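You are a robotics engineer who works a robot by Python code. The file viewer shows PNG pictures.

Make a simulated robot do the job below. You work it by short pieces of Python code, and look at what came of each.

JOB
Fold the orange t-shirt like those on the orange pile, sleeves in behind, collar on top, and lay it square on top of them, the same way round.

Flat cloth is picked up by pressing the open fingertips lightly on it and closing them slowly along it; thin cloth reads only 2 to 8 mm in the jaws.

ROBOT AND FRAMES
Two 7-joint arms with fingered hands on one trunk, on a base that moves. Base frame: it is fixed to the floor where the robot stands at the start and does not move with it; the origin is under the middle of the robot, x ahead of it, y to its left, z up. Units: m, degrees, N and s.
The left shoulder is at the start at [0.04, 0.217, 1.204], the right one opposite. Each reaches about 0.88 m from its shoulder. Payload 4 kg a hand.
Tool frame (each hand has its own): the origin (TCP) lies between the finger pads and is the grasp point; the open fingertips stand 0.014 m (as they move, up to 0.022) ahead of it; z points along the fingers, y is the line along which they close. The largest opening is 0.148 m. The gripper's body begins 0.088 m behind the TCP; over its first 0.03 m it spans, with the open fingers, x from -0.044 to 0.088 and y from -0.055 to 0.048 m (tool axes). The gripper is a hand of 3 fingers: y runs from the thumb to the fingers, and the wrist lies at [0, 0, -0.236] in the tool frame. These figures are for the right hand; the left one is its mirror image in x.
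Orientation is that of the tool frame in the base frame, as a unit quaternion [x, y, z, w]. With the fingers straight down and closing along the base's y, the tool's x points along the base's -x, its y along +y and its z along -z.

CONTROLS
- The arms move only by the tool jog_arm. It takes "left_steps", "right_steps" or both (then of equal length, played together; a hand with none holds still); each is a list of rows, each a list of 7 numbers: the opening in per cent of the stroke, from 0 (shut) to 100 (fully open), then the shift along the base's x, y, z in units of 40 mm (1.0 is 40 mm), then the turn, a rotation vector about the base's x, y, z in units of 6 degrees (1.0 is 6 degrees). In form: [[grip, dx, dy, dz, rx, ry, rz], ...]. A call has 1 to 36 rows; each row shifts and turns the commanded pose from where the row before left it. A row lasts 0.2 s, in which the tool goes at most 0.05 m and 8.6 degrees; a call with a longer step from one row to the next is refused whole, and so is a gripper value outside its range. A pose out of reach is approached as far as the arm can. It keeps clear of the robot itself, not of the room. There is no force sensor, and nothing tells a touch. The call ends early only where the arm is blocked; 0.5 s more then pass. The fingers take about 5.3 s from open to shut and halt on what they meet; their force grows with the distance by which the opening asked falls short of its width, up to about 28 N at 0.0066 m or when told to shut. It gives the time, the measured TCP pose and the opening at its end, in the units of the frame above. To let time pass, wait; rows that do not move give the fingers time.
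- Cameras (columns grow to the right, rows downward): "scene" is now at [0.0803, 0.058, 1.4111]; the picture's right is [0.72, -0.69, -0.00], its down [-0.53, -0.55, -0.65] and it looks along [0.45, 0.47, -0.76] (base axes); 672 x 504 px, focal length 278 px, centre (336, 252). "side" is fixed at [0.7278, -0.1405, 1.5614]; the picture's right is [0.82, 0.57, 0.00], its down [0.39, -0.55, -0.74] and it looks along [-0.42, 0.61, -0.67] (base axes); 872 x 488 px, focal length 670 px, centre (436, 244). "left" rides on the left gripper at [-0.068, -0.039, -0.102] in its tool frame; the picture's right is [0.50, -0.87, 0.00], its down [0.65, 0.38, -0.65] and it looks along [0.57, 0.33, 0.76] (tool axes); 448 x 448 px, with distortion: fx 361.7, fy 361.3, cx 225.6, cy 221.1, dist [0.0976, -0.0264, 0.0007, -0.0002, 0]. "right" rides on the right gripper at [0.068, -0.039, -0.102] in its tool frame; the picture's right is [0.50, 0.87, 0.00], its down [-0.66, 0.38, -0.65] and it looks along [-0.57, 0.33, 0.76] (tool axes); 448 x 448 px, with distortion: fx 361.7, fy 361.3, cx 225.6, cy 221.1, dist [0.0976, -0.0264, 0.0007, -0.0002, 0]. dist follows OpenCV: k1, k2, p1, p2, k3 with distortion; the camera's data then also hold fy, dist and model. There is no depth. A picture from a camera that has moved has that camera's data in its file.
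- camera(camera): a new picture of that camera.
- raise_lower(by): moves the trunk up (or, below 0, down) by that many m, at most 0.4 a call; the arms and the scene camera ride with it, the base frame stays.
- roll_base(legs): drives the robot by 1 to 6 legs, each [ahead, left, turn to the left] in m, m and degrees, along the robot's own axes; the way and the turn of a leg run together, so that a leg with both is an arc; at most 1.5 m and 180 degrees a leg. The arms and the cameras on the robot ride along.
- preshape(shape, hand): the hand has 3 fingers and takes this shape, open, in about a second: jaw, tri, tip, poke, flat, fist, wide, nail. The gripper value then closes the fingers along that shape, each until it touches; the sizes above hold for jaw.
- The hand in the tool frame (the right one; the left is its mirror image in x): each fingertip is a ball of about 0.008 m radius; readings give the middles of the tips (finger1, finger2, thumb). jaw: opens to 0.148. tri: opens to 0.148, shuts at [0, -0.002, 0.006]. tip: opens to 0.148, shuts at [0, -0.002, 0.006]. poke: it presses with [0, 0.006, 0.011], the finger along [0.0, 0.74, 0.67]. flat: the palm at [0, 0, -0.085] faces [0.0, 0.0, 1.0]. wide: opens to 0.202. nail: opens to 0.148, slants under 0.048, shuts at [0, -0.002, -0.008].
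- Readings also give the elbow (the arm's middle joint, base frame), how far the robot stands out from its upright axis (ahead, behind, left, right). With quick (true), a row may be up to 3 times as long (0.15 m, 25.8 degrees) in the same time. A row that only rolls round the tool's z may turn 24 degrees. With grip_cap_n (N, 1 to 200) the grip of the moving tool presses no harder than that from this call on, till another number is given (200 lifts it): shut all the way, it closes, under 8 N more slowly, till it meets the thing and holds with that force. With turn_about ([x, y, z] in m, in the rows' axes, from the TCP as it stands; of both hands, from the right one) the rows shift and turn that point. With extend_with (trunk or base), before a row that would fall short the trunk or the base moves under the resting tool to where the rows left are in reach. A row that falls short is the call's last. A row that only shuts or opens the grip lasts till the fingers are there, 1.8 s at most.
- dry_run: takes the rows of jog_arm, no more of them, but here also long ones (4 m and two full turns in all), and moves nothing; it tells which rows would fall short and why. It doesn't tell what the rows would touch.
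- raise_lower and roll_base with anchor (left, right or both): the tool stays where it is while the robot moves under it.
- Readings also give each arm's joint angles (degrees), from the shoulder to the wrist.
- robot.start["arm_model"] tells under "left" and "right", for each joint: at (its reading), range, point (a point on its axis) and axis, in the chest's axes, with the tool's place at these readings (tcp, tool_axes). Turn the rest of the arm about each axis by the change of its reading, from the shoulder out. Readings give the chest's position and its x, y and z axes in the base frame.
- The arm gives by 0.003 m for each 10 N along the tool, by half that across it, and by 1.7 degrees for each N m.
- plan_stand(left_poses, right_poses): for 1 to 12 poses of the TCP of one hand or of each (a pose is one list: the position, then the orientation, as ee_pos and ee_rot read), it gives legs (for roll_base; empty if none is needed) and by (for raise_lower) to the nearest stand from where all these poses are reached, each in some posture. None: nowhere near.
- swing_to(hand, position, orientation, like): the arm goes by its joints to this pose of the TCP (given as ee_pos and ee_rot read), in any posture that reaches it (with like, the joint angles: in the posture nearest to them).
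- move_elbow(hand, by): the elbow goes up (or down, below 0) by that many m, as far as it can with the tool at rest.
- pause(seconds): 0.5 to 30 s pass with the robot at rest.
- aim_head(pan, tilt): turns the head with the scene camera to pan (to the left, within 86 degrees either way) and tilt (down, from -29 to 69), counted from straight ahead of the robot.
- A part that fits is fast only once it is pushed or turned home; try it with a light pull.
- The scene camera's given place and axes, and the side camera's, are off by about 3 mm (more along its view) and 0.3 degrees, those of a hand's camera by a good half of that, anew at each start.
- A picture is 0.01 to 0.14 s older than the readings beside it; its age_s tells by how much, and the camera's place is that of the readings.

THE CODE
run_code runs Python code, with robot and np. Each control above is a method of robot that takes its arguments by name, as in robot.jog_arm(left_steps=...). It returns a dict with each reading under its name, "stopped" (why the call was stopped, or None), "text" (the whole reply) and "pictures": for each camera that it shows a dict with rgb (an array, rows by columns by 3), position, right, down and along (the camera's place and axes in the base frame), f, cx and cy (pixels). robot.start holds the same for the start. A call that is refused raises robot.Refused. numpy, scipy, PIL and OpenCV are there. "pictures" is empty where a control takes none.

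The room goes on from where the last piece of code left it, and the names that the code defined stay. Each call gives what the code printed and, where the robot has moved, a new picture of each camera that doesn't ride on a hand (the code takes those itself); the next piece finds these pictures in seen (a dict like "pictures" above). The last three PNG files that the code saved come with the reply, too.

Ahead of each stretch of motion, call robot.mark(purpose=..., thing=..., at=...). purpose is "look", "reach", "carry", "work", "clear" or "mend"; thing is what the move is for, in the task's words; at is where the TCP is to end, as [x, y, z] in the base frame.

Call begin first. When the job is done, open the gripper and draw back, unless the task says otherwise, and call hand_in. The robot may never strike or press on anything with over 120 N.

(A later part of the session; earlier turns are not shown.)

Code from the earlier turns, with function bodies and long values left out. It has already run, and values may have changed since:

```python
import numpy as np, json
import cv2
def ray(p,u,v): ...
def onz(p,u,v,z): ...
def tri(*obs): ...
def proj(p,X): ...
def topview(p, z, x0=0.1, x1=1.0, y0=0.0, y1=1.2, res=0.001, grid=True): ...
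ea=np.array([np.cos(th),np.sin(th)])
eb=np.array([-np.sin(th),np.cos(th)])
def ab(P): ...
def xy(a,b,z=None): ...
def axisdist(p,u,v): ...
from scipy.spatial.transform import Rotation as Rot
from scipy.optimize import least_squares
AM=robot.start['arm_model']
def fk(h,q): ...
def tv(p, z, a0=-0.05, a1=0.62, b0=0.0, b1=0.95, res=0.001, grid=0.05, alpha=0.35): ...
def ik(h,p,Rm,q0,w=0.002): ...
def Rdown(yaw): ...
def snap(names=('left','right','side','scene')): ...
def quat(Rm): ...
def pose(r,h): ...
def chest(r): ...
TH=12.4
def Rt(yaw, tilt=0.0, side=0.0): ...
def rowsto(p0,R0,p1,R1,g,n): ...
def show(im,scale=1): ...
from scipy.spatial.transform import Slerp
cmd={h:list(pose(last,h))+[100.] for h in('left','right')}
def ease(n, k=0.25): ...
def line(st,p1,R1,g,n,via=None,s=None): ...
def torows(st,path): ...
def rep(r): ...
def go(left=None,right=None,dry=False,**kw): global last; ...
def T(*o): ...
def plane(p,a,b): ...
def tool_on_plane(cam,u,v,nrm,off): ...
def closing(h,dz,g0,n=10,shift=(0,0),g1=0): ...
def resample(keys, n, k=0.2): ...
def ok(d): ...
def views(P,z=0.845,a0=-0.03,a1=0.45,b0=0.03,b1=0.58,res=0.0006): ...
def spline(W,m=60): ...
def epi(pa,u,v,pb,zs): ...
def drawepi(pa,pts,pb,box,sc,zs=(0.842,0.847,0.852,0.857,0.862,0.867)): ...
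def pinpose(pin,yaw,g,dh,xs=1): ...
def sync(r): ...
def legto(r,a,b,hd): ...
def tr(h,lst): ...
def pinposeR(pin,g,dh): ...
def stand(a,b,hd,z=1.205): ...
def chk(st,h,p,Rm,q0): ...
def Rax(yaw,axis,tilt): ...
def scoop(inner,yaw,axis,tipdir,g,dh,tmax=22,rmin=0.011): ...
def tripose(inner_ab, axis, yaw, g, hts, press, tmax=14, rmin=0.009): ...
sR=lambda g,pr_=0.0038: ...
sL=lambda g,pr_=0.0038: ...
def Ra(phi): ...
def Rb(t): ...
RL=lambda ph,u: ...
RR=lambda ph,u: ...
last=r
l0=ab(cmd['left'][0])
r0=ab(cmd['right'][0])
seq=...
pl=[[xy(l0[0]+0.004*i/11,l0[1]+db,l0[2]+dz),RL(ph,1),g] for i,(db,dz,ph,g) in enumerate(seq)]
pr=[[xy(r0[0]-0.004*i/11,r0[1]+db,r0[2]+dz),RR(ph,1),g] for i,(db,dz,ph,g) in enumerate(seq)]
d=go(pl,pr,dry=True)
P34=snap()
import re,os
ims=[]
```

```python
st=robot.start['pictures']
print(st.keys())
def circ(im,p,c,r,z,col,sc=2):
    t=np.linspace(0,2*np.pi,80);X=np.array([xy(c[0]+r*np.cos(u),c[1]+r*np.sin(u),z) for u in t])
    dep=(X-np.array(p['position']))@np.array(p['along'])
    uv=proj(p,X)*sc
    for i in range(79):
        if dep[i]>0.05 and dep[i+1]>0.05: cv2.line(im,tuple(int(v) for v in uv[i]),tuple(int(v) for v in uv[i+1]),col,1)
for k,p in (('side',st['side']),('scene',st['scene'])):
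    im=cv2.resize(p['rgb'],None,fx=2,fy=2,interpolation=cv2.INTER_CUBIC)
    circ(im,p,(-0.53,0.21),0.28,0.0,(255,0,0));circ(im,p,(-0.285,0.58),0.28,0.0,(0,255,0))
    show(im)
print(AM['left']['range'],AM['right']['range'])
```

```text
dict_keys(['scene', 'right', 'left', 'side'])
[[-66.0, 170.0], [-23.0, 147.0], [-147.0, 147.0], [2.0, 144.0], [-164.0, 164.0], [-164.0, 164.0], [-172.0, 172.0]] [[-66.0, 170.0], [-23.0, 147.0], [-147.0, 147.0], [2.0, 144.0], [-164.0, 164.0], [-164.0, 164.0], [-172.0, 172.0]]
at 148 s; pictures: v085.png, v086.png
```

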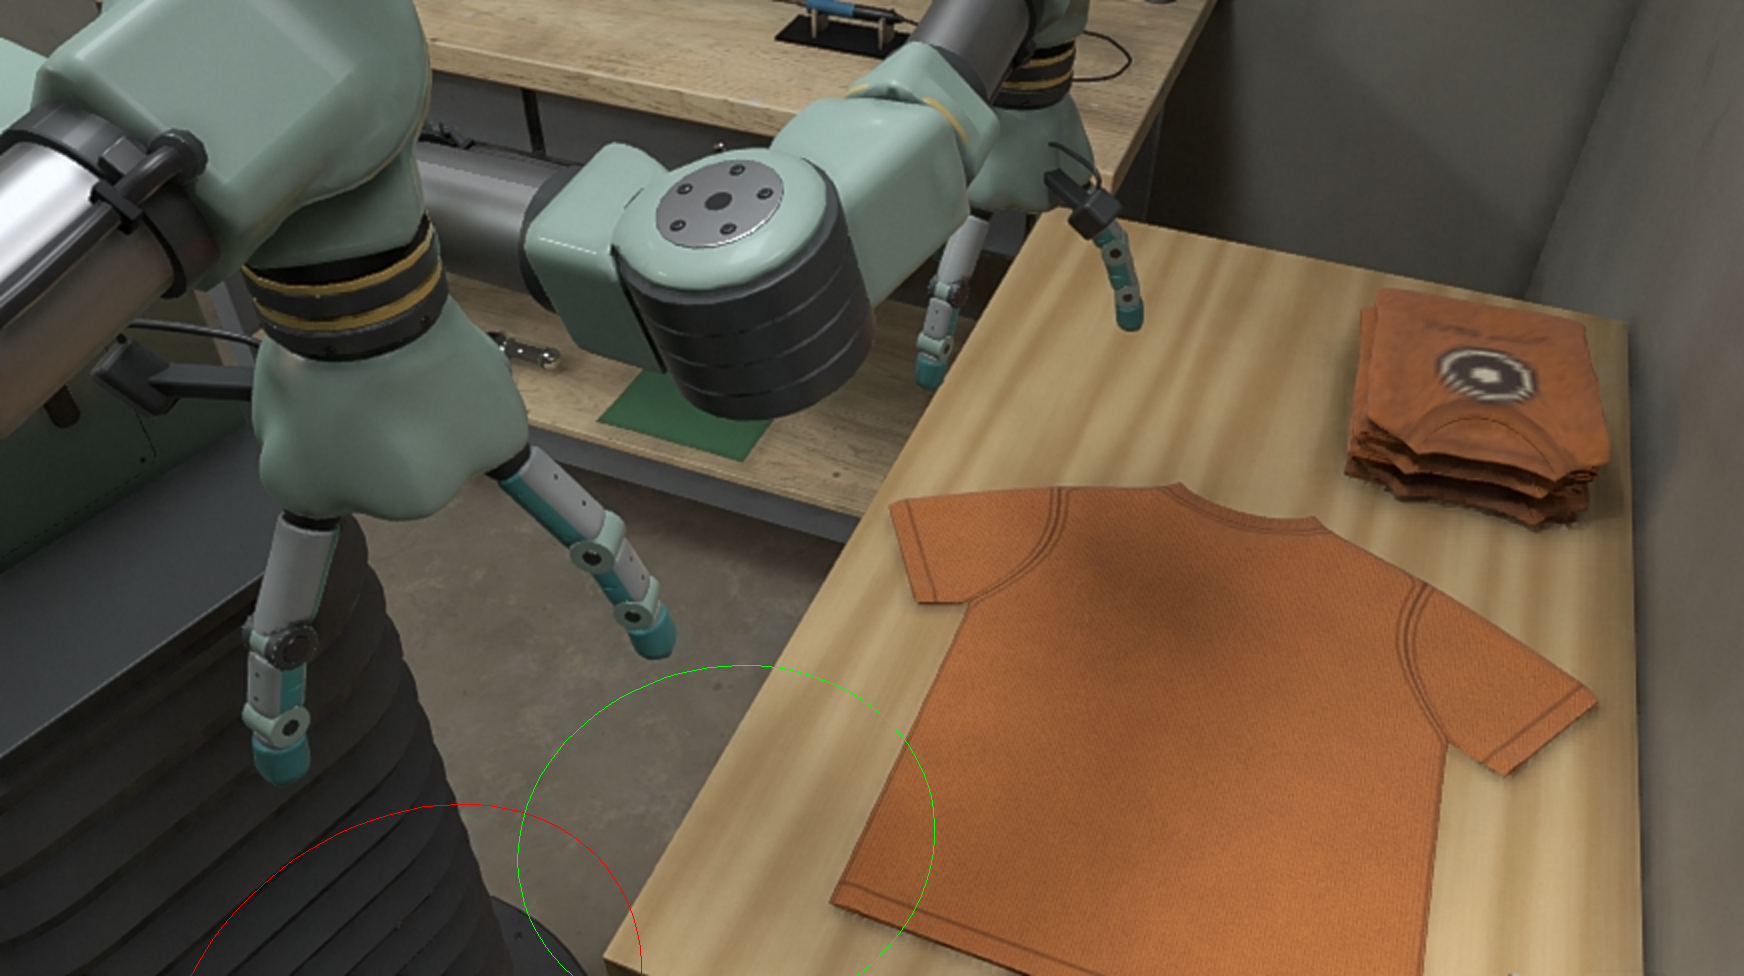

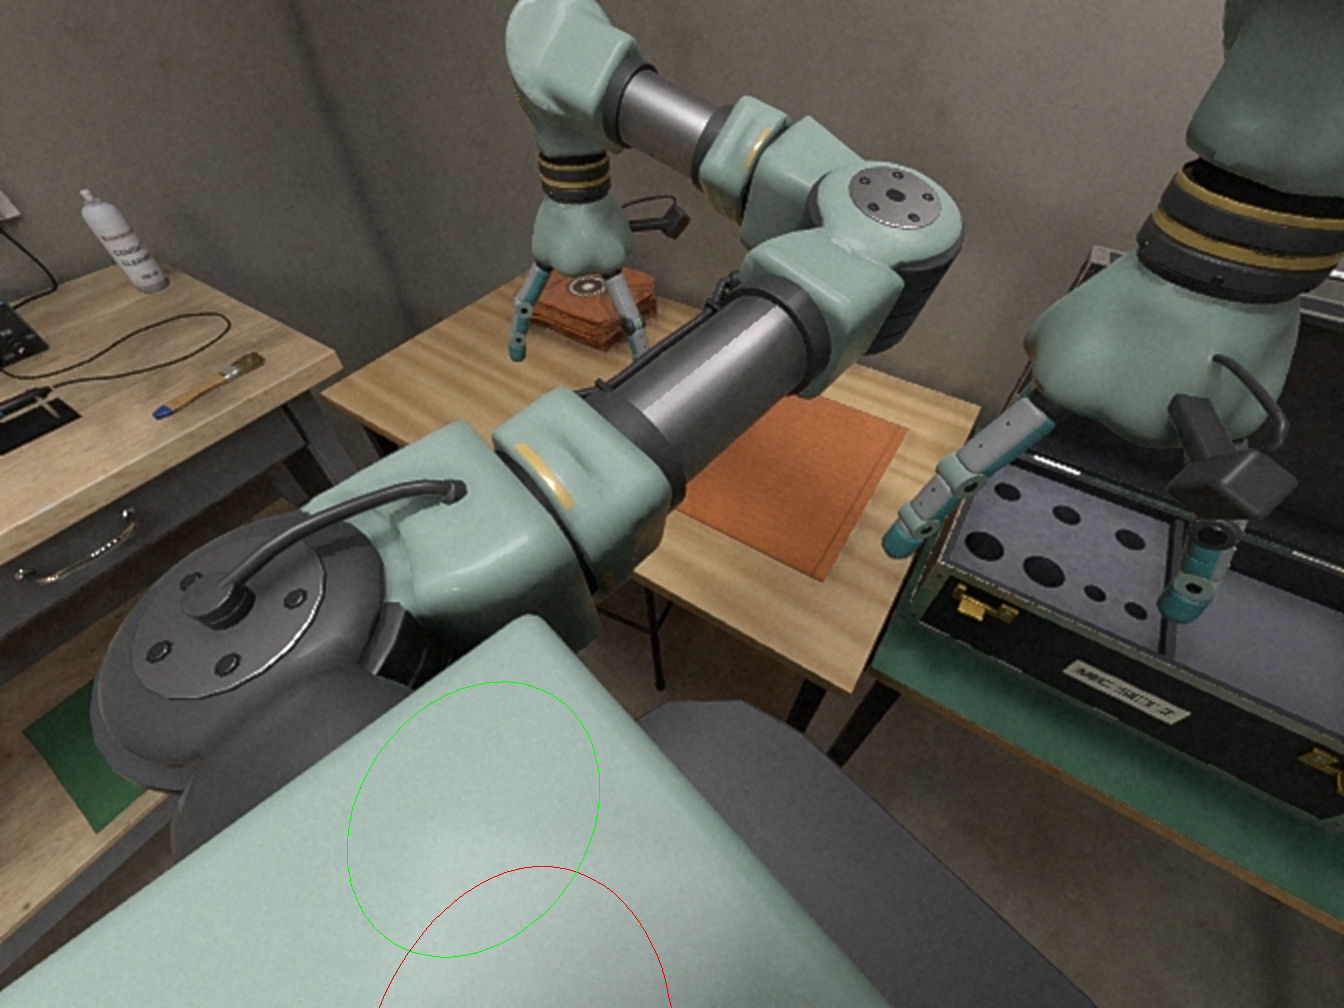

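```python
def Rz(p): return Rot.from_euler('z',p,degrees=True).as_matrix()
SG={'left':-1,'right':1}
def Rh(h,tau,sig=0,psi=0): return Rz(SG[h]*psi)@Rb(tau)@Ra(SG[h]*sig)@Rdown(180+TH)
def rg_(g): return g/100*0.074+0.008
def tips(ps):
    p,Rm,g=ps;r=rg_(g)
    return np.array([ab(p+Rm@np.array(t)) for t in ([0,-r,0.006],[0.866*r,0.5*r,0.006],[-0.866*r,0.5*r,0.006])])
def thumbpose(h,abz,g,tau,sig,psi):
    Rm=Rh(h,tau,sig,psi);return [xy(*abz)-Rm@np.array([0,-rg_(g),0.006]),Rm,g]
B0={'left':0.265,'right':0.127}
# keys: thumb a, g, tau, sig, psi
KD=np.array([[0.100,57,2,7,5],[0.075,57,3,7,6],[0.058,57,10,6,7],[0.043,55,27,4,8],[0.025,41,41,2,9],[0.008,30,55,0,10]])
for k in KD:
    ps=thumbpose('right',(k[0],B0['right'],0.860),*k[1:]);print(k,tips(ps).round(3).tolist())
SH=np.r_[0.25*ea,0]
paths={}
for h in ('left','right'):
    s0=thumbpose(h,(0.100,B0[h],0.90),*KD[0,1:]);s0[0]=s0[0]+SH
    pth=line(cmd[h],s0[0],s0[1],57,12,s=np.linspace(0,1,13)[1:])
    for k in KD:
        ps=thumbpose(h,(k[0],B0[h],0.860),*k[1:]);ps[0]=ps[0]+SH;pth.append(ps)
    for a_,z_ in((0.02,0.93),(0.06,1.0),(0.1,1.09)):
        pth.append([xy(a_,B0[h],z_)+SH,Rh(h,60,0,10),0])
    # at the pile, base (-0.285,0.585) -> same rows seen from here
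    d=np.array([-0.281+0.285,0.211-0.585]);bb={'left':0.768,'right':0.630}[h]
    for a_,z_,t_ in((0.40,1.09,60),(0.51,1.07,60),(0.47,1.0,65),(0.40,0.94,70),(0.36,0.925,70),(0.27,0.93,70)):
        pth.append([xy(a_+d[0],bb+d[1],z_),Rh(h,t_,0,10),0])
    paths[h]=pth
    print(h,Rot.from_matrix(s0[1]@cmd[h][1].T).as_rotvec(degrees=True))
d=go(paths['left'],paths['right'],dry=True)
```

```text
[ 0.1 57.   2.   7.   5. ] [[0.1, 0.127, 0.86], [0.029, 0.077, 0.852], [0.021, 0.163, 0.863]]
[ 0.075 57.     3.     7.     6.   ] [[0.075, 0.127, 0.86], [0.005, 0.076, 0.851], [-0.005, 0.162, 0.861]]
[ 0.058 57.    10.     6.     7.   ] [[0.058, 0.127, 0.86], [-0.01, 0.075, 0.842], [-0.022, 0.161, 0.851]]
[ 0.043 55.    27.     4.     8.   ] [[0.043, 0.127, 0.86], [-0.014, 0.076, 0.824], [-0.029, 0.159, 0.829]]
[ 0.025 41.    41.     2.     9.   ] [[0.025, 0.127, 0.86], [-0.012, 0.088, 0.821], [-0.024, 0.153, 0.823]]
[ 0.008 30.    55.     0.    10.   ] [[0.008, 0.127, 0.86], [-0.013, 0.097, 0.823], [-0.022, 0.148, 0.823]]
left [ -6.1241   1.8782 113.4282]
right [   7.8178   16.1004 -172.1455]
left_steps 27 max step 0.13984634424968007 17.10816436356498
right_steps 27 max step 0.13984634424968 17.108164363564985
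left hand would fall short: row 17, 18, 19, 20, 21, 24, 25, 26, 27 (row 17: joint 5 at its end (1 is at the shoulder); short by 0.003 m and 6.0 degrees; another posture of the arm reaches the last pose; with extend_with the robot looks for a place from which the rows are in reach)
right hand would fall short: row 17, 18, 19, 20, 21, 25, 26, 27 (row 17: joint 5 at its end (1 is at the shoulder); short by 0.003 m and 7.0 degrees; another posture of the arm reaches the last pose; with extend_with the robot looks for a place from which the rows are in reach)
left fingertips at the last pose, as now bent (base frame): [[0.56, 0.554, 0.918], [0.562, 0.517, 0.918], [0.572, 0.535, 0.949]]
right fingertips at the last pose, as now bent (base frame): [[0.598, 0.384, 0.918], [0.583, 0.419, 0.918], [0.601, 0.405, 0.949]]
at 148 s; pictures: scene, side
```

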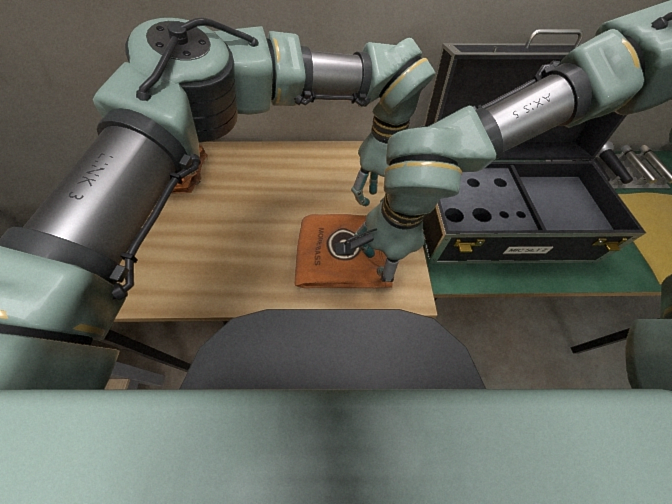

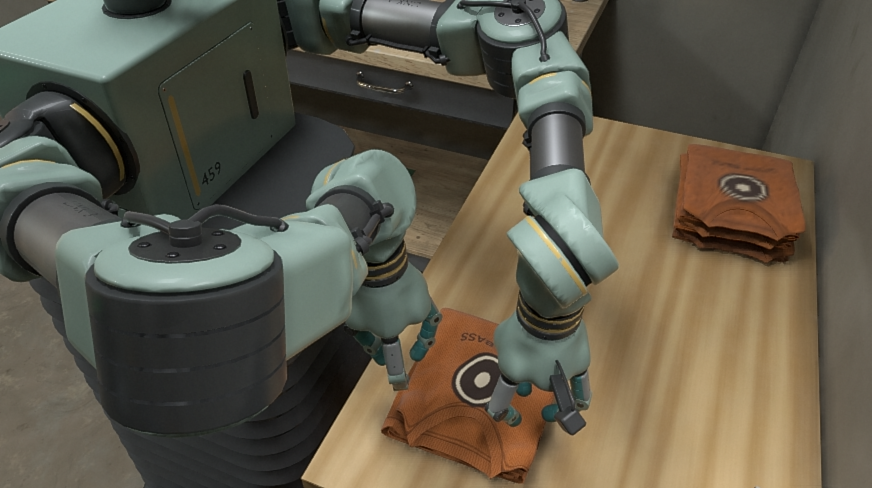

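```python
def plan(dz1,dz2,psi,tp,back=0.25,bb0=0.585):
    paths={}
    for h in ('left','right'):
        SH=np.r_[back*ea,dz1]
        s0=thumbpose(h,(0.100,B0[h],0.90),*KD[0,1:]);s0[0]=s0[0]+SH
        pth=line(cmd[h],s0[0],s0[1],57,12,s=np.linspace(0,1,13)[1:])
        for k in KD:
            ps=thumbpose(h,(k[0],B0[h],0.860),k[1],k[2],k[3],k[4]*psi/10);ps[0]=ps[0]+SH;pth.append(ps)
        pth.append([xy(0.0,B0[h],0.855)+SH,Rh(h,60,0,psi),0])
        for a_,z_ in ((0.02,0.93),(0.06,1.0),(0.1,1.09)):
            pth.append([xy(a_,B0[h],z_)+SH,Rh(h,60,0,psi),0])
        d=np.array([-0.281+0.285,0.211-bb0]);bb={'left':0.768,'right':0.630}[h]
        for a_,z_,t_ in((0.40,1.09,60),(0.51,1.07,60),(0.47,1.0,tp),(0.40,0.94,tp),(0.36,0.925,tp),(0.27,0.93,tp)):
            pth.append([xy(a_+d[0],bb+d[1],z_+dz2),Rh(h,t_,0,psi),0])
        paths[h]=pth
    dd=robot.dry_run(left_steps=torows(cmd['left'],paths['left']),right_steps=torows(cmd['right'],paths['right']))
    print((dz1,dz2,psi,tp,back),[l[:170] for l in dd['text'].split('\n') if 'fingertips' not in l])
for args in [(0.12,0.12,10,62),(0.16,0.16,10,65),(0.20,0.14,10,65),(0.12,0.12,18,65),(0.16,0.16,18,70),(0.08,0.08,25,62),(0,0,30,60)]:
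    plan(*args)
```

```text
(0.12, 0.12, 10, 62, 0.25) ['left hand would fall short: row 18, 19, 20, 21, 26, 27, 28 (row 18: joint 5 at its end (1 is at the shoulder); short by 0.006 m and 12.0 degrees; another posture of the a', 'right hand would fall short: row 18, 19, 20, 21 (row 18: joint 5 at its end (1 is at the shoulder); short by 0.006 m and 13.0 degrees; the last pose is in reach with the ']
(0.16, 0.16, 10, 65, 0.25) ['left hand would fall short: row 18, 19, 20, 26, 27, 28 (row 18: joint 5 at its end (1 is at the shoulder); short by 0.004 m and 8.0 degrees; another posture of the arm re', 'right hand would fall short: row 18, 19, 20 (row 18: joint 5 at its end (1 is at the shoulder); short by 0.004 m and 9.0 degrees; the last pose is in reach with the trunk']
(0.2, 0.14, 10, 65, 0.25) ['left hand would fall short: row 18, 19, 20, 26, 27, 28 (row 18: joint 5 at its end (1 is at the shoulder); short by 0.002 m and 4.0 degrees; another posture of the arm re', 'right hand would fall short: row 18, 19, 20, 28 (row 18: joint 5 at its end (1 is at the shoulder); short by 0.002 m and 5.0 degrees; the last pose is in reach with the t']
(0.12, 0.12, 18, 65, 0.25) ['left hand would fall short: row 18, 19, 20, 21, 27, 28 (row 18: joint 5 at its end (1 is at the shoulder); short by 0.006 m and 12.0 degrees; another posture of the arm r', 'right hand would fall short: row 18, 19, 20, 21, 26, 27, 28 (row 18: joint 5 at its end (1 is at the shoulder); short by 0.006 m and 12.0 degrees; the last pose is in rea']
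(0.16, 0.16, 18, 70, 0.25) ['left hand would fall short: row 18, 19, 20, 26, 27, 28 (row 18: joint 5 at its end (1 is at the shoulder); short by 0.004 m and 8.0 degrees; another posture of the arm re', 'right hand would fall short: row 18, 19, 20, 26, 27, 28 (row 18: joint 5 at its end (1 is at the shoulder); short by 0.005 m and 9.0 degrees; the last pose is in reach wi']
(0.08, 0.08, 25, 62, 0.25) ['left hand would fall short: row 18, 19, 20, 21, 28 (row 18: joint 5 at its end (1 is at the shoulder); short by 0.009 m and 14.0 degrees; another posture of the arm reach', 'right hand would fall short: row 18, 19, 20, 21, 26, 27, 28 (row 18: joint 5 at its end (1 is at the shoulder); short by 0.007 m and 14.0 degrees; another posture of the ']
(0, 0, 30, 60, 0.25) ['left hand would fall short: row 17, 18, 19, 20, 21, 22 (row 17: joint 5 at its end (1 is at the shoulder); short by 0.002 m and 3.0 degrees; another posture of the arm re', 'right hand would fall short: row 18, 19, 20, 21, 26, 27, 28 (row 18: joint 5 at its end (1 is at the shoulder); short by 0.01 m and 16.0 degrees; another posture of the a']
at 148 s; pictures: scene, side
```

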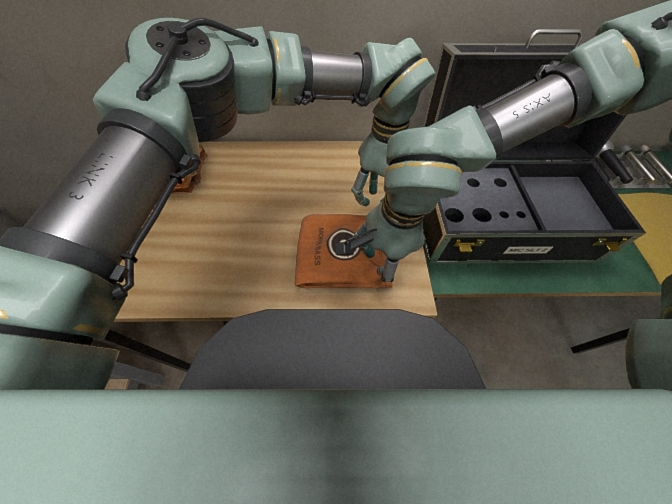

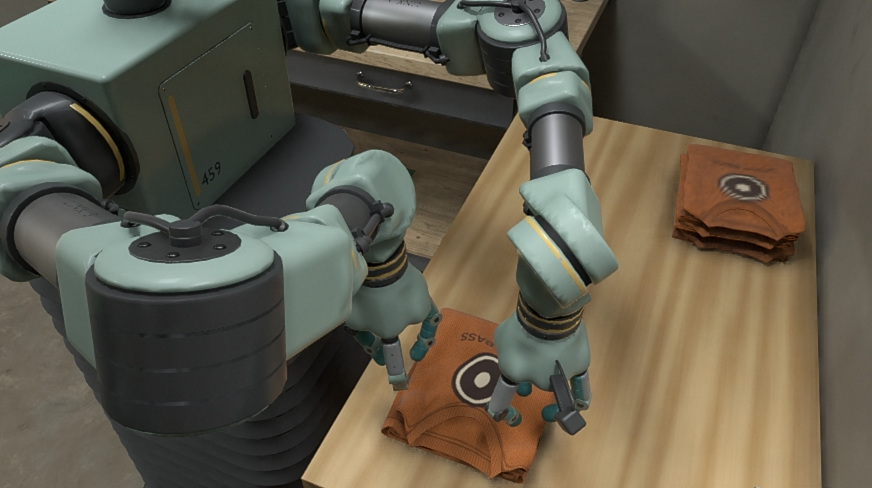

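```python
print({h:robot.start[h+'_joint angles'] for h in ('left','right')})
def sweep(st,zc,h,p,Rm,q0,els=(30,15,0,-15,-30,-45,-60,-75)):
    cp,cR=stand(*st,z=zc);pt=cR.T@(xy(*p)-cp);Rt_=cR.T@Rm
    _,_,pts=fk(h,q0);sh=pts[1];w=pt-0.236*Rt_[:,2];u=(w-sh)/np.linalg.norm(w-sh)
    out=np.cross([0,0,1.],u)*(1 if h=='left' else -1);out/=np.linalg.norm(out);up=np.cross(u,out)*(1 if h=='left' else -1)
    rg=np.array(AM[h]['range'],float);rg[4]=[-400,400];rg[6]=[-400,400];q=np.array(q0,float);res=[]
    for e in els:
        dirn=np.cos(np.radians(e))*out+np.sin(np.radians(e))*up;nrm=np.cross(u,dirn)
        def f(q):
            pp,RR,pts=fk(h,q);return np.r_[(pp-pt)*10,Rot.from_matrix(RR@Rt_.T).as_rotvec()*2,5*(pts[3]-sh)@nrm]
        r=least_squares(f,np.clip(q,rg[:,0]+1,rg[:,1]-1),bounds=(rg[:,0],rg[:,1]));q=r.x
        el=ab(cp+cR@fk(h,q)[2][3])
        res.append('%d: q=%s el=%s c=%.3f'%(e,q.round(0).astype(int).tolist(),el.round(2).tolist(),np.sqrt(2*r.cost)))
    return res
q0=[90,20,-110,90,-150,60,0]
for zc in (1.2,1.04):
  for st,p,tau in (((-0.53,0.2,0),(0.0,0.265,0.85),58),((-0.285,0.585,0),(0.355,0.768,0.925),62)):
    print(zc,st,p,tau)
    for l in sweep(st,zc,'left',p,Rh('left',tau,0,10),q0): print('   ',l)
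```

```text
{'left': [95.3, -3.7, 76.2, 103.6, 35.6, 128.3, 122.6], 'right': [109.4, 3.7, -76.5, 97.4, -113.3, 126.5, 143.5]}
1.2 (-0.53, 0.2, 0) (0.0, 0.265, 0.85) 58
    30: q=[84, 18, -133, 118, -207, 96, 97] el=[-0.14, 0.51, 1.15] c=0.000
    15: q=[75, 25, -120, 118, -210, 97, 82] el=[-0.16, 0.55, 1.1] c=0.000
    0: q=[63, 29, -104, 118, -212, 96, 68] el=[-0.2, 0.57, 1.05] c=0.000
    -15: q=[51, 30, -88, 118, -214, 95, 55] el=[-0.23, 0.58, 0.99] c=0.000
    -30: q=[38, 28, -72, 118, -215, 93, 41] el=[-0.28, 0.57, 0.94] c=0.000
    -45: q=[27, 23, -57, 118, -216, 90, 28] el=[-0.32, 0.54, 0.9] c=0.000
    -60: q=[18, 16, -43, 118, -216, 87, 15] el=[-0.36, 0.5, 0.87] c=0.000
    -75: q=[11, 7, -32, 118, -215, 83, 1] el=[-0.4, 0.45, 0.85] c=0.000
1.2 (-0.285, 0.585, 0) (0.355, 0.768, 0.925) 62
    30: q=[93, 38, -129, 109, -196, 62, 99] el=[0.06, 1.01, 1.2] c=0.000
    15: q=[81, 43, -111, 109, -193, 63, 82] el=[0.03, 1.03, 1.15] c=0.000
    0: q=[67, 45, -90, 109, -191, 64, 65] el=[0.01, 1.04, 1.09] c=0.000
    -15: q=[52, 43, -69, 109, -189, 67, 48] el=[-0.01, 1.03, 1.04] c=0.000
    -30: q=[40, 38, -51, 109, -188, 70, 31] el=[-0.03, 1.01, 0.98] c=0.000
    -45: q=[32, 30, -35, 109, -188, 73, 15] el=[-0.05, 0.97, 0.94] c=0.000
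    -60: q=[26, 21, -22, 109, -190, 76, -1] el=[-0.07, 0.92, 0.9] c=0.000
    -75: q=[23, 11, -11, 109, -192, 80, -17] el=[-0.08, 0.86, 0.88] c=0.000
1.04 (-0.53, 0.2, 0) (0.0, 0.265, 0.85) 58
    30: q=[106, 22, -125, 132, -186, 96, 92] el=[-0.15, 0.53, 1.12] c=0.000
    15: q=[94, 28, -111, 132, -190, 104, 74] el=[-0.16, 0.56, 1.06] c=0.000
    0: q=[81, 30, -95, 132, -196, 111, 57] el=[-0.17, 0.58, 0.99] c=0.000
    -15: q=[68, 30, -79, 132, -203, 118, 39] el=[-0.18, 0.57, 0.92] c=0.000
    -30: q=[55, 26, -64, 132, -211, 124, 21] el=[-0.2, 0.55, 0.86] c=0.000
    -45: q=[44, 20, -50, 132, -219, 128, 4] el=[-0.23, 0.52, 0.8] c=0.000
    -60: q=[36, 11, -39, 132, -226, 130, -13] el=[-0.26, 0.47, 0.76] c=0.000
    -75: q=[29, 1, -29, 132, -231, 129, -27] el=[-0.29, 0.41, 0.74] c=0.000
1.04 (-0.285, 0.585, 0) (0.355, 0.768, 0.925) 62
    30: q=[118, 40, -131, 117, -171, 58, 89] el=[0.02, 1.02, 1.16] c=0.000
    15: q=[105, 46, -112, 117, -169, 65, 71] el=[0.02, 1.04, 1.1] c=0.000
    0: q=[89, 48, -90, 116, -170, 74, 54] el=[0.02, 1.05, 1.04] c=0.000
    -15: q=[73, 46, -68, 116, -173, 83, 38] el=[0.02, 1.04, 0.97] c=0.000
    -30: q=[60, 40, -49, 116, -178, 92, 21] el=[0.02, 1.02, 0.91] c=0.000
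    -45: q=[51, 32, -34, 116, -185, 100, 5] el=[0.02, 0.98, 0.86] c=0.000
    -60: q=[46, 22, -21, 116, -193, 108, -11] el=[0.02, 0.93, 0.82] c=0.000
    -75: q=[42, 11, -10, 116, -202, 115, -28] el=[0.02, 0.87, 0.8] c=0.000
at 148 s; pictures: none, as the robot has not moved
```

```python
def q5s(st,zc,h,p,Rm,els=(30,10,-10)):
    r=sweep(st,zc,h,p,Rm,[90,20,-110,90,-150,60,0],els)
    return [int(eval(re.search(r'q=(\[.*?\])',l).group(1))[4]) for l in r]
for zc in (1.2,1.08):
    for a0 in (-0.45,-0.53,-0.62):
        print('pick',zc,a0,{(tau,psi):q5s((a0,0.2,0),zc,'left',(0.005,0.265,0.85),Rh('left',tau,0,psi)) for tau in (30,40,50) for psi in (10,25)})
    for h,bb in (('left',0.768),('right',0.63)):
      for a0 in (-0.285,-0.35):
        print('pile',zc,h,a0,{(tau,psi):q5s((a0,0.585,0),zc,h,(0.345,bb,0.925),Rh(h,tau,0,psi)) for tau in (35,45,55) for psi in (10,25)})
```

```text
pick 1.2 -0.45 {(30, 10): [-164, -170, -181], (30, 25): [-164, -166, -173], (40, 10): [-184, -190, -198], (40, 25): [-185, -184, -187], (50, 10): [-204, -209, -215], (50, 25): [-205, -203, -201]}
pick 1.2 -0.53 {(30, 10): [-152, -159, -170], (30, 25): [-149, -153, -162], (40, 10): [-172, -177, -185], (40, 25): [-172, -170, -174], (50, 10): [-191, -195, -200], (50, 25): [-193, -189, -187]}
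pick 1.2 -0.62 {(30, 10): [-135, -146, -159], (30, 25): [-127, -137, -149], (40, 10): [-158, -164, -172], (40, 25): [-154, -154, -160], (50, 10): [-179, -182, -187], (50, 25): [-180, -174, -173]}
pile 1.2 left -0.285 {(35, 10): [-136, -144, -155], (35, 25): [-122, -130, -141], (45, 10): [-160, -161, -166], (45, 25): [-150, -145, -149], (55, 10): [-183, -180, -180], (55, 25): [-181, -166, -159]}
pile 1.2 left -0.35 {(35, 10): [-121, -133, -147], (35, 25): [-101, -117, -133], (45, 10): [-147, -150, -158], (45, 25): [-127, -130, -139], (55, 10): [-173, -170, -171], (55, 25): [-169, -151, -148]}
pile 1.2 right -0.285 {(35, 10): [-133, -147, -163], (35, 25): [-128, -140, -153], (45, 10): [-154, -164, -176], (45, 25): [-152, -157, -165], (55, 10): [-173, -181, -190], (55, 25): [-175, -176, -179]}
pile 1.2 right -0.35 {(35, 10): [-120, -137, -154], (35, 25): [-110, -127, -143], (45, 10): [-143, -154, -167], (45, 25): [-136, -144, -154], (55, 10): [-164, -172, -181], (55, 25): [-164, -165, -168]}
pick 1.08 -0.45 {(30, 10): [-145, -154, -169], (30, 25): [-143, -148, -160], (40, 10): [-165, -173, -187], (40, 25): [-165, -166, -173], (50, 10): [-186, -194, -207], (50, 25): [-187, -186, -189]}
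pick 1.08 -0.53 {(30, 10): [-135, -146, -162], (30, 25): [-131, -139, -152], (40, 10): [-155, -163, -175], (40, 25): [-153, -155, -163], (50, 10): [-176, -181, -191], (50, 25): [-175, -173, -176]}
pick 1.08 -0.62 {(30, 10): [-123, -137, -154], (30, 25): [-114, -128, -144], (40, 10): [-143, -152, -165], (40, 25): [-136, -142, -152], (50, 10): [-164, -170, -178], (50, 25): [-162, -160, -163]}
pile 1.08 left -0.285 {(35, 10): [-118, -131, -146], (35, 25): [-103, -118, -133], (45, 10): [-140, -145, -156], (45, 25): [-124, -129, -139], (55, 10): [-163, -163, -168], (55, 25): [-156, -146, -148]}
pile 1.08 left -0.35 {(35, 10): [-107, -124, -141], (35, 25): [-89, -109, -128], (45, 10): [-128, -137, -150], (45, 25): [-105, -118, -132], (55, 10): [-154, -155, -161], (55, 25): [-138, -134, -139]}
pile 1.08 right -0.285 {(35, 10): [-121, -139, -158], (35, 25): [-113, -129, -147], (45, 10): [-140, -153, -169], (45, 25): [-134, -144, -156], (55, 10): [-159, -169, -182], (55, 25): [-157, -161, -168]}
pile 1.08 right -0.35 {(35, 10): [-112, -131, -151], (35, 25): [-101, -120, -139], (45, 10): [-130, -145, -161], (45, 25): [-120, -134, -148], (55, 10): [-151, -162, -174], (55, 25): [-146, -151, -159]}
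at 148 s; pictures: none, as the robot has not moved
```

```python
qq={}
for h in ('left','right'):
    q0=[85,25,-100,75,70,-95,-120]
    st_=(-0.53,0.205,0)
    ps=thumbpose(h,(0.08,B0[h],0.96),*KD[0,1:])
    r=sweep(st_,1.2,h,ab(ps[0]),ps[1],q0,els=(15,0,-15,-30));print(h,'hover');[print('   ',l) for l in r]
    for k in KD[[0,3,5]]:
        ps=thumbpose(h,(k[0],B0[h],0.860),*k[1:]);r=sweep(st_,1.2,h,ab(ps[0]),ps[1],q0,els=(10,-30));print(h,k);[print('   ',l) for l in r]
    r=sweep(st_,1.2,h,(0.0,B0[h],0.855),Rh(h,68,0,10),[60,25,-100,110,-30,-95,-120],els=(10,-30));print(h,'clamp');[print('   ',l) for l in r]
    r=sweep(st_,1.2,h,(0.15,B0[h],1.09),Rh(h,60,0,10),[60,25,-100,110,-30,-95,-120],els=(10,-30));print(h,'hang');[print('   ',l) for l in r]
    bb={'left':0.768,'right':0.630}[h]
    for a_,z_,t_ in ((0.51,1.07,60),(0.355,0.925,70),(0.27,0.93,70)):
        r=sweep((-0.285,0.585,0),1.2,h,(a_,bb,z_),Rh(h,t_,0,10),[60,25,-100,100,0,-60,-120],els=(10,-30));print(h,'pile',a_);[print('   ',l) for l in r]
```

```text
left hover
    15: q=[98, 20, -106, 81, 128, -85, -102] el=[-0.14, 0.52, 1.25] c=0.000
    0: q=[89, 21, -90, 81, 123, -100, -94] el=[-0.14, 0.53, 1.2] c=0.000
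    -15: q=[80, 20, -75, 81, 120, -115, -88] el=[-0.14, 0.52, 1.15] c=0.000
    -30: q=[72, 17, -60, 81, 119, -132, -80] el=[-0.15, 0.5, 1.11] c=0.000
left [ 0.1 57.   2.   7.   5. ]
    10: q=[85, 17, -103, 72, 117, -81, -108] el=[-0.14, 0.5, 1.17] c=0.000
    -30: q=[65, 14, -62, 72, 102, -116, -98] el=[-0.16, 0.49, 1.06] c=0.000
left [ 0.043 55.    27.     4.     8.   ]
    10: q=[81, 27, -107, 109, 69, -76, -72] el=[-0.16, 0.56, 1.14] c=0.000
    -30: q=[50, 25, -65, 109, 70, -108, -86] el=[-0.22, 0.55, 0.99] c=0.000
left [ 0.008 30.    55.     0.    10.   ]
    10: q=[71, 26, -115, 119, 31, -97, -43] el=[-0.17, 0.56, 1.08] c=0.000
    -30: q=[38, 28, -72, 119, 23, -95, -82] el=[-0.28, 0.57, 0.94] c=0.000
left clamp
    10: q=[67, 25, -117, 117, 17, -103, -37] el=[-0.18, 0.55, 1.06] c=0.000
    -30: q=[35, 28, -74, 116, 2, -86, -80] el=[-0.29, 0.57, 0.93] c=0.000
left hang
    10: q=[98, 26, -100, 102, 56, -75, -75] el=[-0.15, 0.56, 1.24] c=0.000
    -30: q=[69, 21, -59, 102, 54, -98, -97] el=[-0.16, 0.53, 1.09] c=0.000
left pile 0.51
    10: q=[94, 31, -102, 73, 59, -43, -110] el=[0.08, 0.96, 1.22] c=0.000
    -30: q=[72, 27, -56, 73, 54, -64, -130] el=[0.08, 0.94, 1.11] c=0.000
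left pile 0.355
    10: q=[72, 44, -104, 108, 8, -65, -62] el=[0.02, 1.04, 1.11] c=0.000
    -30: q=[36, 38, -50, 108, 15, -61, -107] el=[-0.05, 1.01, 0.97] c=0.000
left pile 0.27
    10: q=[69, 50, -105, 126, 8, -81, -57] el=[-0.01, 1.06, 1.1] c=0.000
    -30: q=[25, 42, -47, 126, 14, -72, -103] el=[-0.1, 1.03, 0.95] c=0.000
right hover
    15: q=[99, 22, -106, 83, 128, -85, -103] el=[-0.15, -0.12, 1.25] c=0.000
    0: q=[90, 24, -90, 83, 123, -100, -96] el=[-0.14, -0.13, 1.2] c=0.000
    -15: q=[80, 23, -74, 83, 120, -115, -89] el=[-0.15, -0.12, 1.15] c=0.000
    -30: q=[72, 19, -59, 83, 120, -132, -81] el=[-0.15, -0.11, 1.11] c=0.000
right [ 0.1 57.   2.   7.   5. ]
    10: q=[86, 20, -103, 73, 117, -81, -109] el=[-0.14, -0.11, 1.17] c=0.000
    -30: q=[64, 17, -61, 73, 103, -116, -99] el=[-0.16, -0.09, 1.06] c=0.000
right [ 0.043 55.    27.     4.     8.   ]
    10: q=[81, 30, -107, 110, 68, -75, -74] el=[-0.17, -0.17, 1.14] c=0.000
    -30: q=[49, 28, -63, 110, 71, -107, -88] el=[-0.23, -0.16, 0.99] c=0.000
right [ 0.008 30.    55.     0.    10.   ]
    10: q=[70, 30, -114, 120, 29, -95, -46] el=[-0.18, -0.17, 1.08] c=0.000
    -30: q=[36, 31, -69, 120, 23, -93, -86] el=[-0.29, -0.17, 0.94] c=0.000
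right clamp
    10: q=[66, 29, -116, 118, 14, -100, -40] el=[-0.19, -0.16, 1.06] c=0.000
    -30: q=[32, 31, -71, 118, 2, -83, -83] el=[-0.31, -0.17, 0.93] c=0.000
right hang
    10: q=[98, 29, -101, 103, 56, -74, -76] el=[-0.16, -0.16, 1.24] c=0.000
    -30: q=[69, 24, -58, 103, 55, -96, -99] el=[-0.16, -0.14, 1.09] c=0.000
right pile 0.51
    10: q=[93, 1, -100, 55, 58, -55, -97] el=[0.12, 0.39, 1.21] c=0.000
    -30: q=[77, -1, -63, 55, 41, -69, -114] el=[0.11, 0.4, 1.13] c=0.000
right pile 0.355
    10: q=[78, 10, -111, 95, 27, -88, -47] el=[0.11, 0.34, 1.11] c=0.000
    -30: q=[52, 11, -75, 95, 12, -84, -83] el=[0.05, 0.33, 0.98] c=0.000
right pile 0.27
    10: q=[78, 9, -114, 112, 36, -111, -33] el=[0.11, 0.34, 1.11] c=0.000
    -30: q=[49, 13, -80, 112, 16, -104, -73] el=[0.03, 0.32, 0.97] c=0.000
at 148 s; pictures: none, as the robot has not moved
```

```python
from scipy.spatial.transform import RotationSpline
from scipy.interpolate import PchipInterpolator
ST1=(-0.531,0.211,0)
SHB=np.r_[0.25*ea,0]
def jik(h,st,p,w567,el,q0,zc=1.2):
    # joints 1-4 for TCP position p with the wrist's joints given, elbow swivel el
    cp,cR=stand(*st,z=zc);pt=cR.T@(p-cp);sg=1 if h=='left' else -1
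    def f(x):
        q=np.r_[x,w567];pp,RR,pts=fk(h,q);sh=pts[1];w=pp-0.236*RR[:,2];u=(w-sh)/np.linalg.norm(w-sh)
        out=np.cross([0,0,1.],u)*sg;out/=np.linalg.norm(out);up=np.cross(u,out)*sg
        d=pts[3]-sh;return np.r_[(pp-pt)*10,np.arctan2(d@up,d@out)-np.radians(el)]
    r=least_squares(f,q0[:4]);q=np.r_[r.x,w567];return q,cR@fk(h,q)[1],np.sqrt(2*r.cost)
def swivel(h,q):
    sg=1 if h=='left' else -1
    pp,RR,pts=fk(h,q);sh=pts[1];w=pp-0.236*RR[:,2];u=(w-sh)/np.linalg.norm(w-sh)
    out=np.cross([0,0,1.],u)*sg;out/=np.linalg.norm(out);up=np.cross(u,out)*sg;d=pts[3]-sh
    return np.degrees(np.arctan2(d@up,d@out))
for h in ('left','right'): print(h,'swivel now',swivel(h,last[h+'_joint angles']))
def flip_path(h,elm,q5m,n=32,zend=0.885):
    qs=np.array(last[h+'_joint angles']);p0=cmd[h][0]-SHB;R0=cmd[h][1]
    e=thumbpose(h,(0.100,B0[h],zend),*KD[0,1:]);e0=swivel(h,qs)
    qe=np.array(eval(re.search(r'q=(\[.*?\])',sweep(ST1,1.2,h,ab(e[0]),e[1],[85,20,-100,75,117,-85,-105],els=(10,))[0]).group(1)),float)
    ts=np.linspace(0,1,41);w=PchipInterpolator([0,0.38,0.5,0.62,1],np.array([qs[4:],[q5m-12,25,(qs[6]+qe[6])/2],[q5m,0,(qs[6]+qe[6])/2],[q5m+12,-25,(qs[6]+qe[6])/2],qe[4:]]),axis=0)(ts)
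    pm=xy(0.03,0.195-SG[h]*0.085,0.975)
    pp=PchipInterpolator([0,0.45,0.8,1],np.array([p0,pm,(e[0]*0.8+pm*0.2)*[1,1,0]+[0,0,0.945],e[0]]),axis=0)(ts)
    els=np.interp(ts,[0,0.5,1],[e0,elm,10]);q=qs.copy();Rs=[];Q=[]
    for i in range(41):
        q,Rm,c=jik(h,ST1,pp[i],w[i],els[i],q);Rs.append(Rm);Q.append(q)
    c0=Rot.from_matrix(R0@Rs[0].T).as_rotvec();c1=Rot.from_matrix(e[1]@Rs[-1].T).as_rotvec()
    Rs=[Rot.from_rotvec(c0*max(0,1-3*t)+c1*max(0,3*t-2)).as_matrix()@R_ for t,R_ in zip(ts,Rs)]
    rr=Rot.from_matrix(np.stack(Rs));d=np.maximum((rr[1:]*rr[:-1].inv()).magnitude()/np.radians(8.6),np.linalg.norm(np.diff(pp,axis=0),axis=1)/0.05)
    s=np.r_[0,np.cumsum(d)];u=np.minimum(ease(n,0.08)*s[-1],s[-1]);sl=Slerp(s,rr)
    return [[np.array([np.interp(x,s,pp[:,j]) for j in range(3)]),sl(x).as_matrix(),57] for x in u],s[-1],np.array(Q)
for h in ('left','right'):
    pth,tot,Q=flip_path(h,15,-30);print(h,tot)
    for ps in pth[::3]:
        z=ps[1][:,2];print('  ',ab(ps[0]).round(3),'tilt %.0f toe %.0f'%(np.degrees(np.arccos(-z[2])),SG[h]*np.degrees(np.arctan2(z[:2]@eb,z[:2]@ea))),'wrist',ab(ps[0]-0.236*z).round(2))
```

```text
left swivel now 16.930774114798854
right swivel now 24.02076565623064
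left 22.875326879001953
   [-0.022  0.131  0.95 ] tilt 3 toe 179 wrist [-0.01  0.13  1.19]
   [-0.008  0.178  0.96 ] tilt 19 toe 115 wrist [0.02 0.25 1.18]
   [0.006 0.225 0.968] tilt 36 toe 98 wrist [0.03 0.36 1.16]
   [0.019 0.261 0.973] tilt 52 toe 83 wrist [-0.    0.44  1.12]
   [0.029 0.28  0.975] tilt 64 toe 68 wrist [-0.05  0.48  1.08]
   [0.038 0.277 0.968] tilt 73 toe 50 wrist [-0.11  0.45  1.04]
   [0.044 0.273 0.951] tilt 65 toe 35 wrist [-0.13  0.4   1.05]
   [0.047 0.271 0.936] tilt 48 toe 26 wrist [-0.11  0.35  1.09]
   [0.049 0.271 0.918] tilt 31 toe 19 wrist [-0.07  0.31  1.12]
   [0.049 0.27  0.902] tilt 16 toe 18 wrist [-0.01  0.29  1.13]
   [0.05  0.27  0.891] tilt 7 toe 67 wrist [0.04 0.3  1.12]
right 26.548043053339246
   [-0.173  0.124  0.949] tilt 5 toe 26 wrist [-0.19  0.11  1.18]
   [-0.13   0.12   0.957] tilt 9 toe 105 wrist [-0.12  0.08  1.19]
   [-0.084  0.115  0.964] tilt 22 toe 103 wrist [-0.06  0.03  1.18]
   [-0.037  0.111  0.97 ] tilt 38 toe 91 wrist [-0.03 -0.03  1.16]
   [0.007 0.109 0.974] tilt 54 toe 77 wrist [-0.04 -0.08  1.11]
   [0.033 0.111 0.974] tilt 68 toe 59 wrist [-0.08 -0.08  1.06]
   [0.042 0.117 0.96 ] tilt 71 toe 39 wrist [-0.13 -0.02  1.04]
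   [0.046 0.12  0.942] tilt 55 toe 27 wrist [-0.13  0.03  1.08]
   [0.048 0.121 0.922] tilt 35 toe 18 wrist [-0.08  0.08  1.11]
   [0.049 0.122 0.904] tilt 18 toe 15 wrist [-0.02  0.1   1.13]
   [0.05  0.122 0.891] tilt 7 toe 65 wrist [0.04 0.09 1.12]
at 148 s; pictures: none, as the robot has not moved
```

```python
def testflip(elm,q5m,n=30):
    P={}
    for h in ('left','right'):
        pth,tot,Q=flip_path(h,elm,q5m,n)
        for k in KD[[3,5]]: pth.append(thumbpose(h,(k[0],B0[h],0.860),*k[1:]))
        pth.append([xy(0.0,B0[h],0.86),Rh(h,70,0,10),0])
        P[h]=[[p+SHB,R_,g] for p,R_,g in pth]
    dd=robot.dry_run(left_steps=torows(cmd['left'],P['left']),right_steps=torows(cmd['right'],P['right']))
    print((elm,q5m),[l[:150] for l in dd['text'].split('\n') if 'fingertips' not in l])
for q5m in (-50,-20):
    for elm in (-15,0,15,30,45): testflip(elm,q5m)
```

```text
(-15, -50) ['every row is in reach']
(0, -50) ['every row is in reach']
(15, -50) ['every row is in reach']
(30, -50) ['every row is in reach']
(45, -50) ['every row is in reach']
(-15, -20) ['every row is in reach']
(0, -20) ['every row is in reach']
(15, -20) ['every row is in reach']
(30, -20) ['every row is in reach']
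(45, -20) ['every row is in reach']
at 148 s; pictures: scene, side
```

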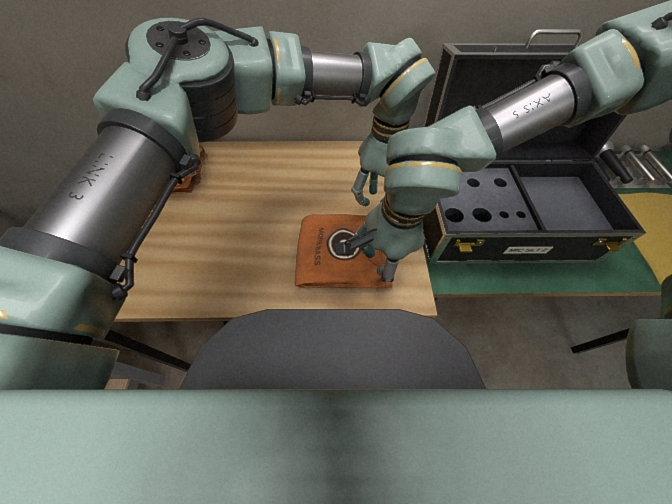

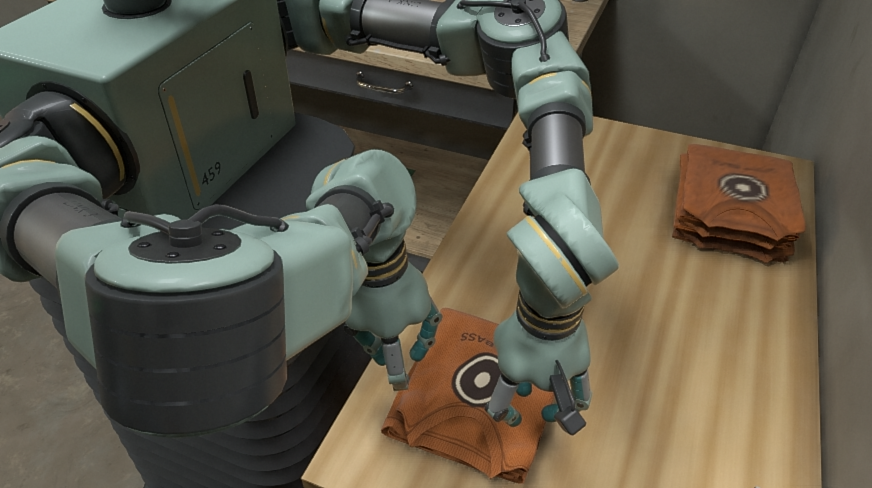

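```python
print('case corner',T((robot.start['pictures']['scene'],935/2,570/2),(P34['scene'],885/2,466/2)))
e=thumbpose('right',(0.100,B0['right'],0.860),*KD[0,1:])
robot.mark(purpose='reach',thing='folded orange t-shirt',at=e[0].tolist())
leg=legto(last,-0.531,0.205,0);print(leg)
r=robot.roll_base(legs=[leg]);last=r;sync(r);rep(r)
P35=snap()
show(np.hstack([tv(P35['side'],0.86,-0.05,0.33,0.0,0.4,res=0.0005),tv(P35['scene'],0.86,-0.05,0.33,0.0,0.4,res=0.0005)]))
```

```text
case corner (array([ 0.1618, -0.0198,  0.8926]), [0.0058, 0.0058])
[-0.2500385270100605, -0.006145980890667766, -0.09999999999999964]
t 150.7 stopped None robot [-0.5313  0.2085] 12.1 chest z 1.1954
left ab [-0.0227  0.1167  0.9476] err [0. 0. 0.] rot err 0.0 w 0.028 q [97.4, -5.1, -104.6, 68.7, -106.2, 97.1, -76.6] elb [-0.1348  0.3603  1.235 ]
   tips [[-0.0195, 0.0108, 0.0059], [0.0185, 0.011, 0.0057], [-0.0004, -0.022, 0.0062]] z [0.941, 0.9429, 0.941]
right ab [-0.1769  0.1164  0.9473] err [0. 0. 0.] rot err 0.0 w 0.0272 q [109.5, 25.6, -115.6, 134.8, -117.4, 77.4, -91.9] elb [-0.1699 -0.1439  1.298 ]
   tips [[0.0187, 0.0112, 0.0054], [-0.0194, 0.0111, 0.0061], [0.0009, -0.0219, 0.006]] z [0.9437, 0.9415, 0.9394]
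at 151 s; pictures: scene, side, v087.png
```

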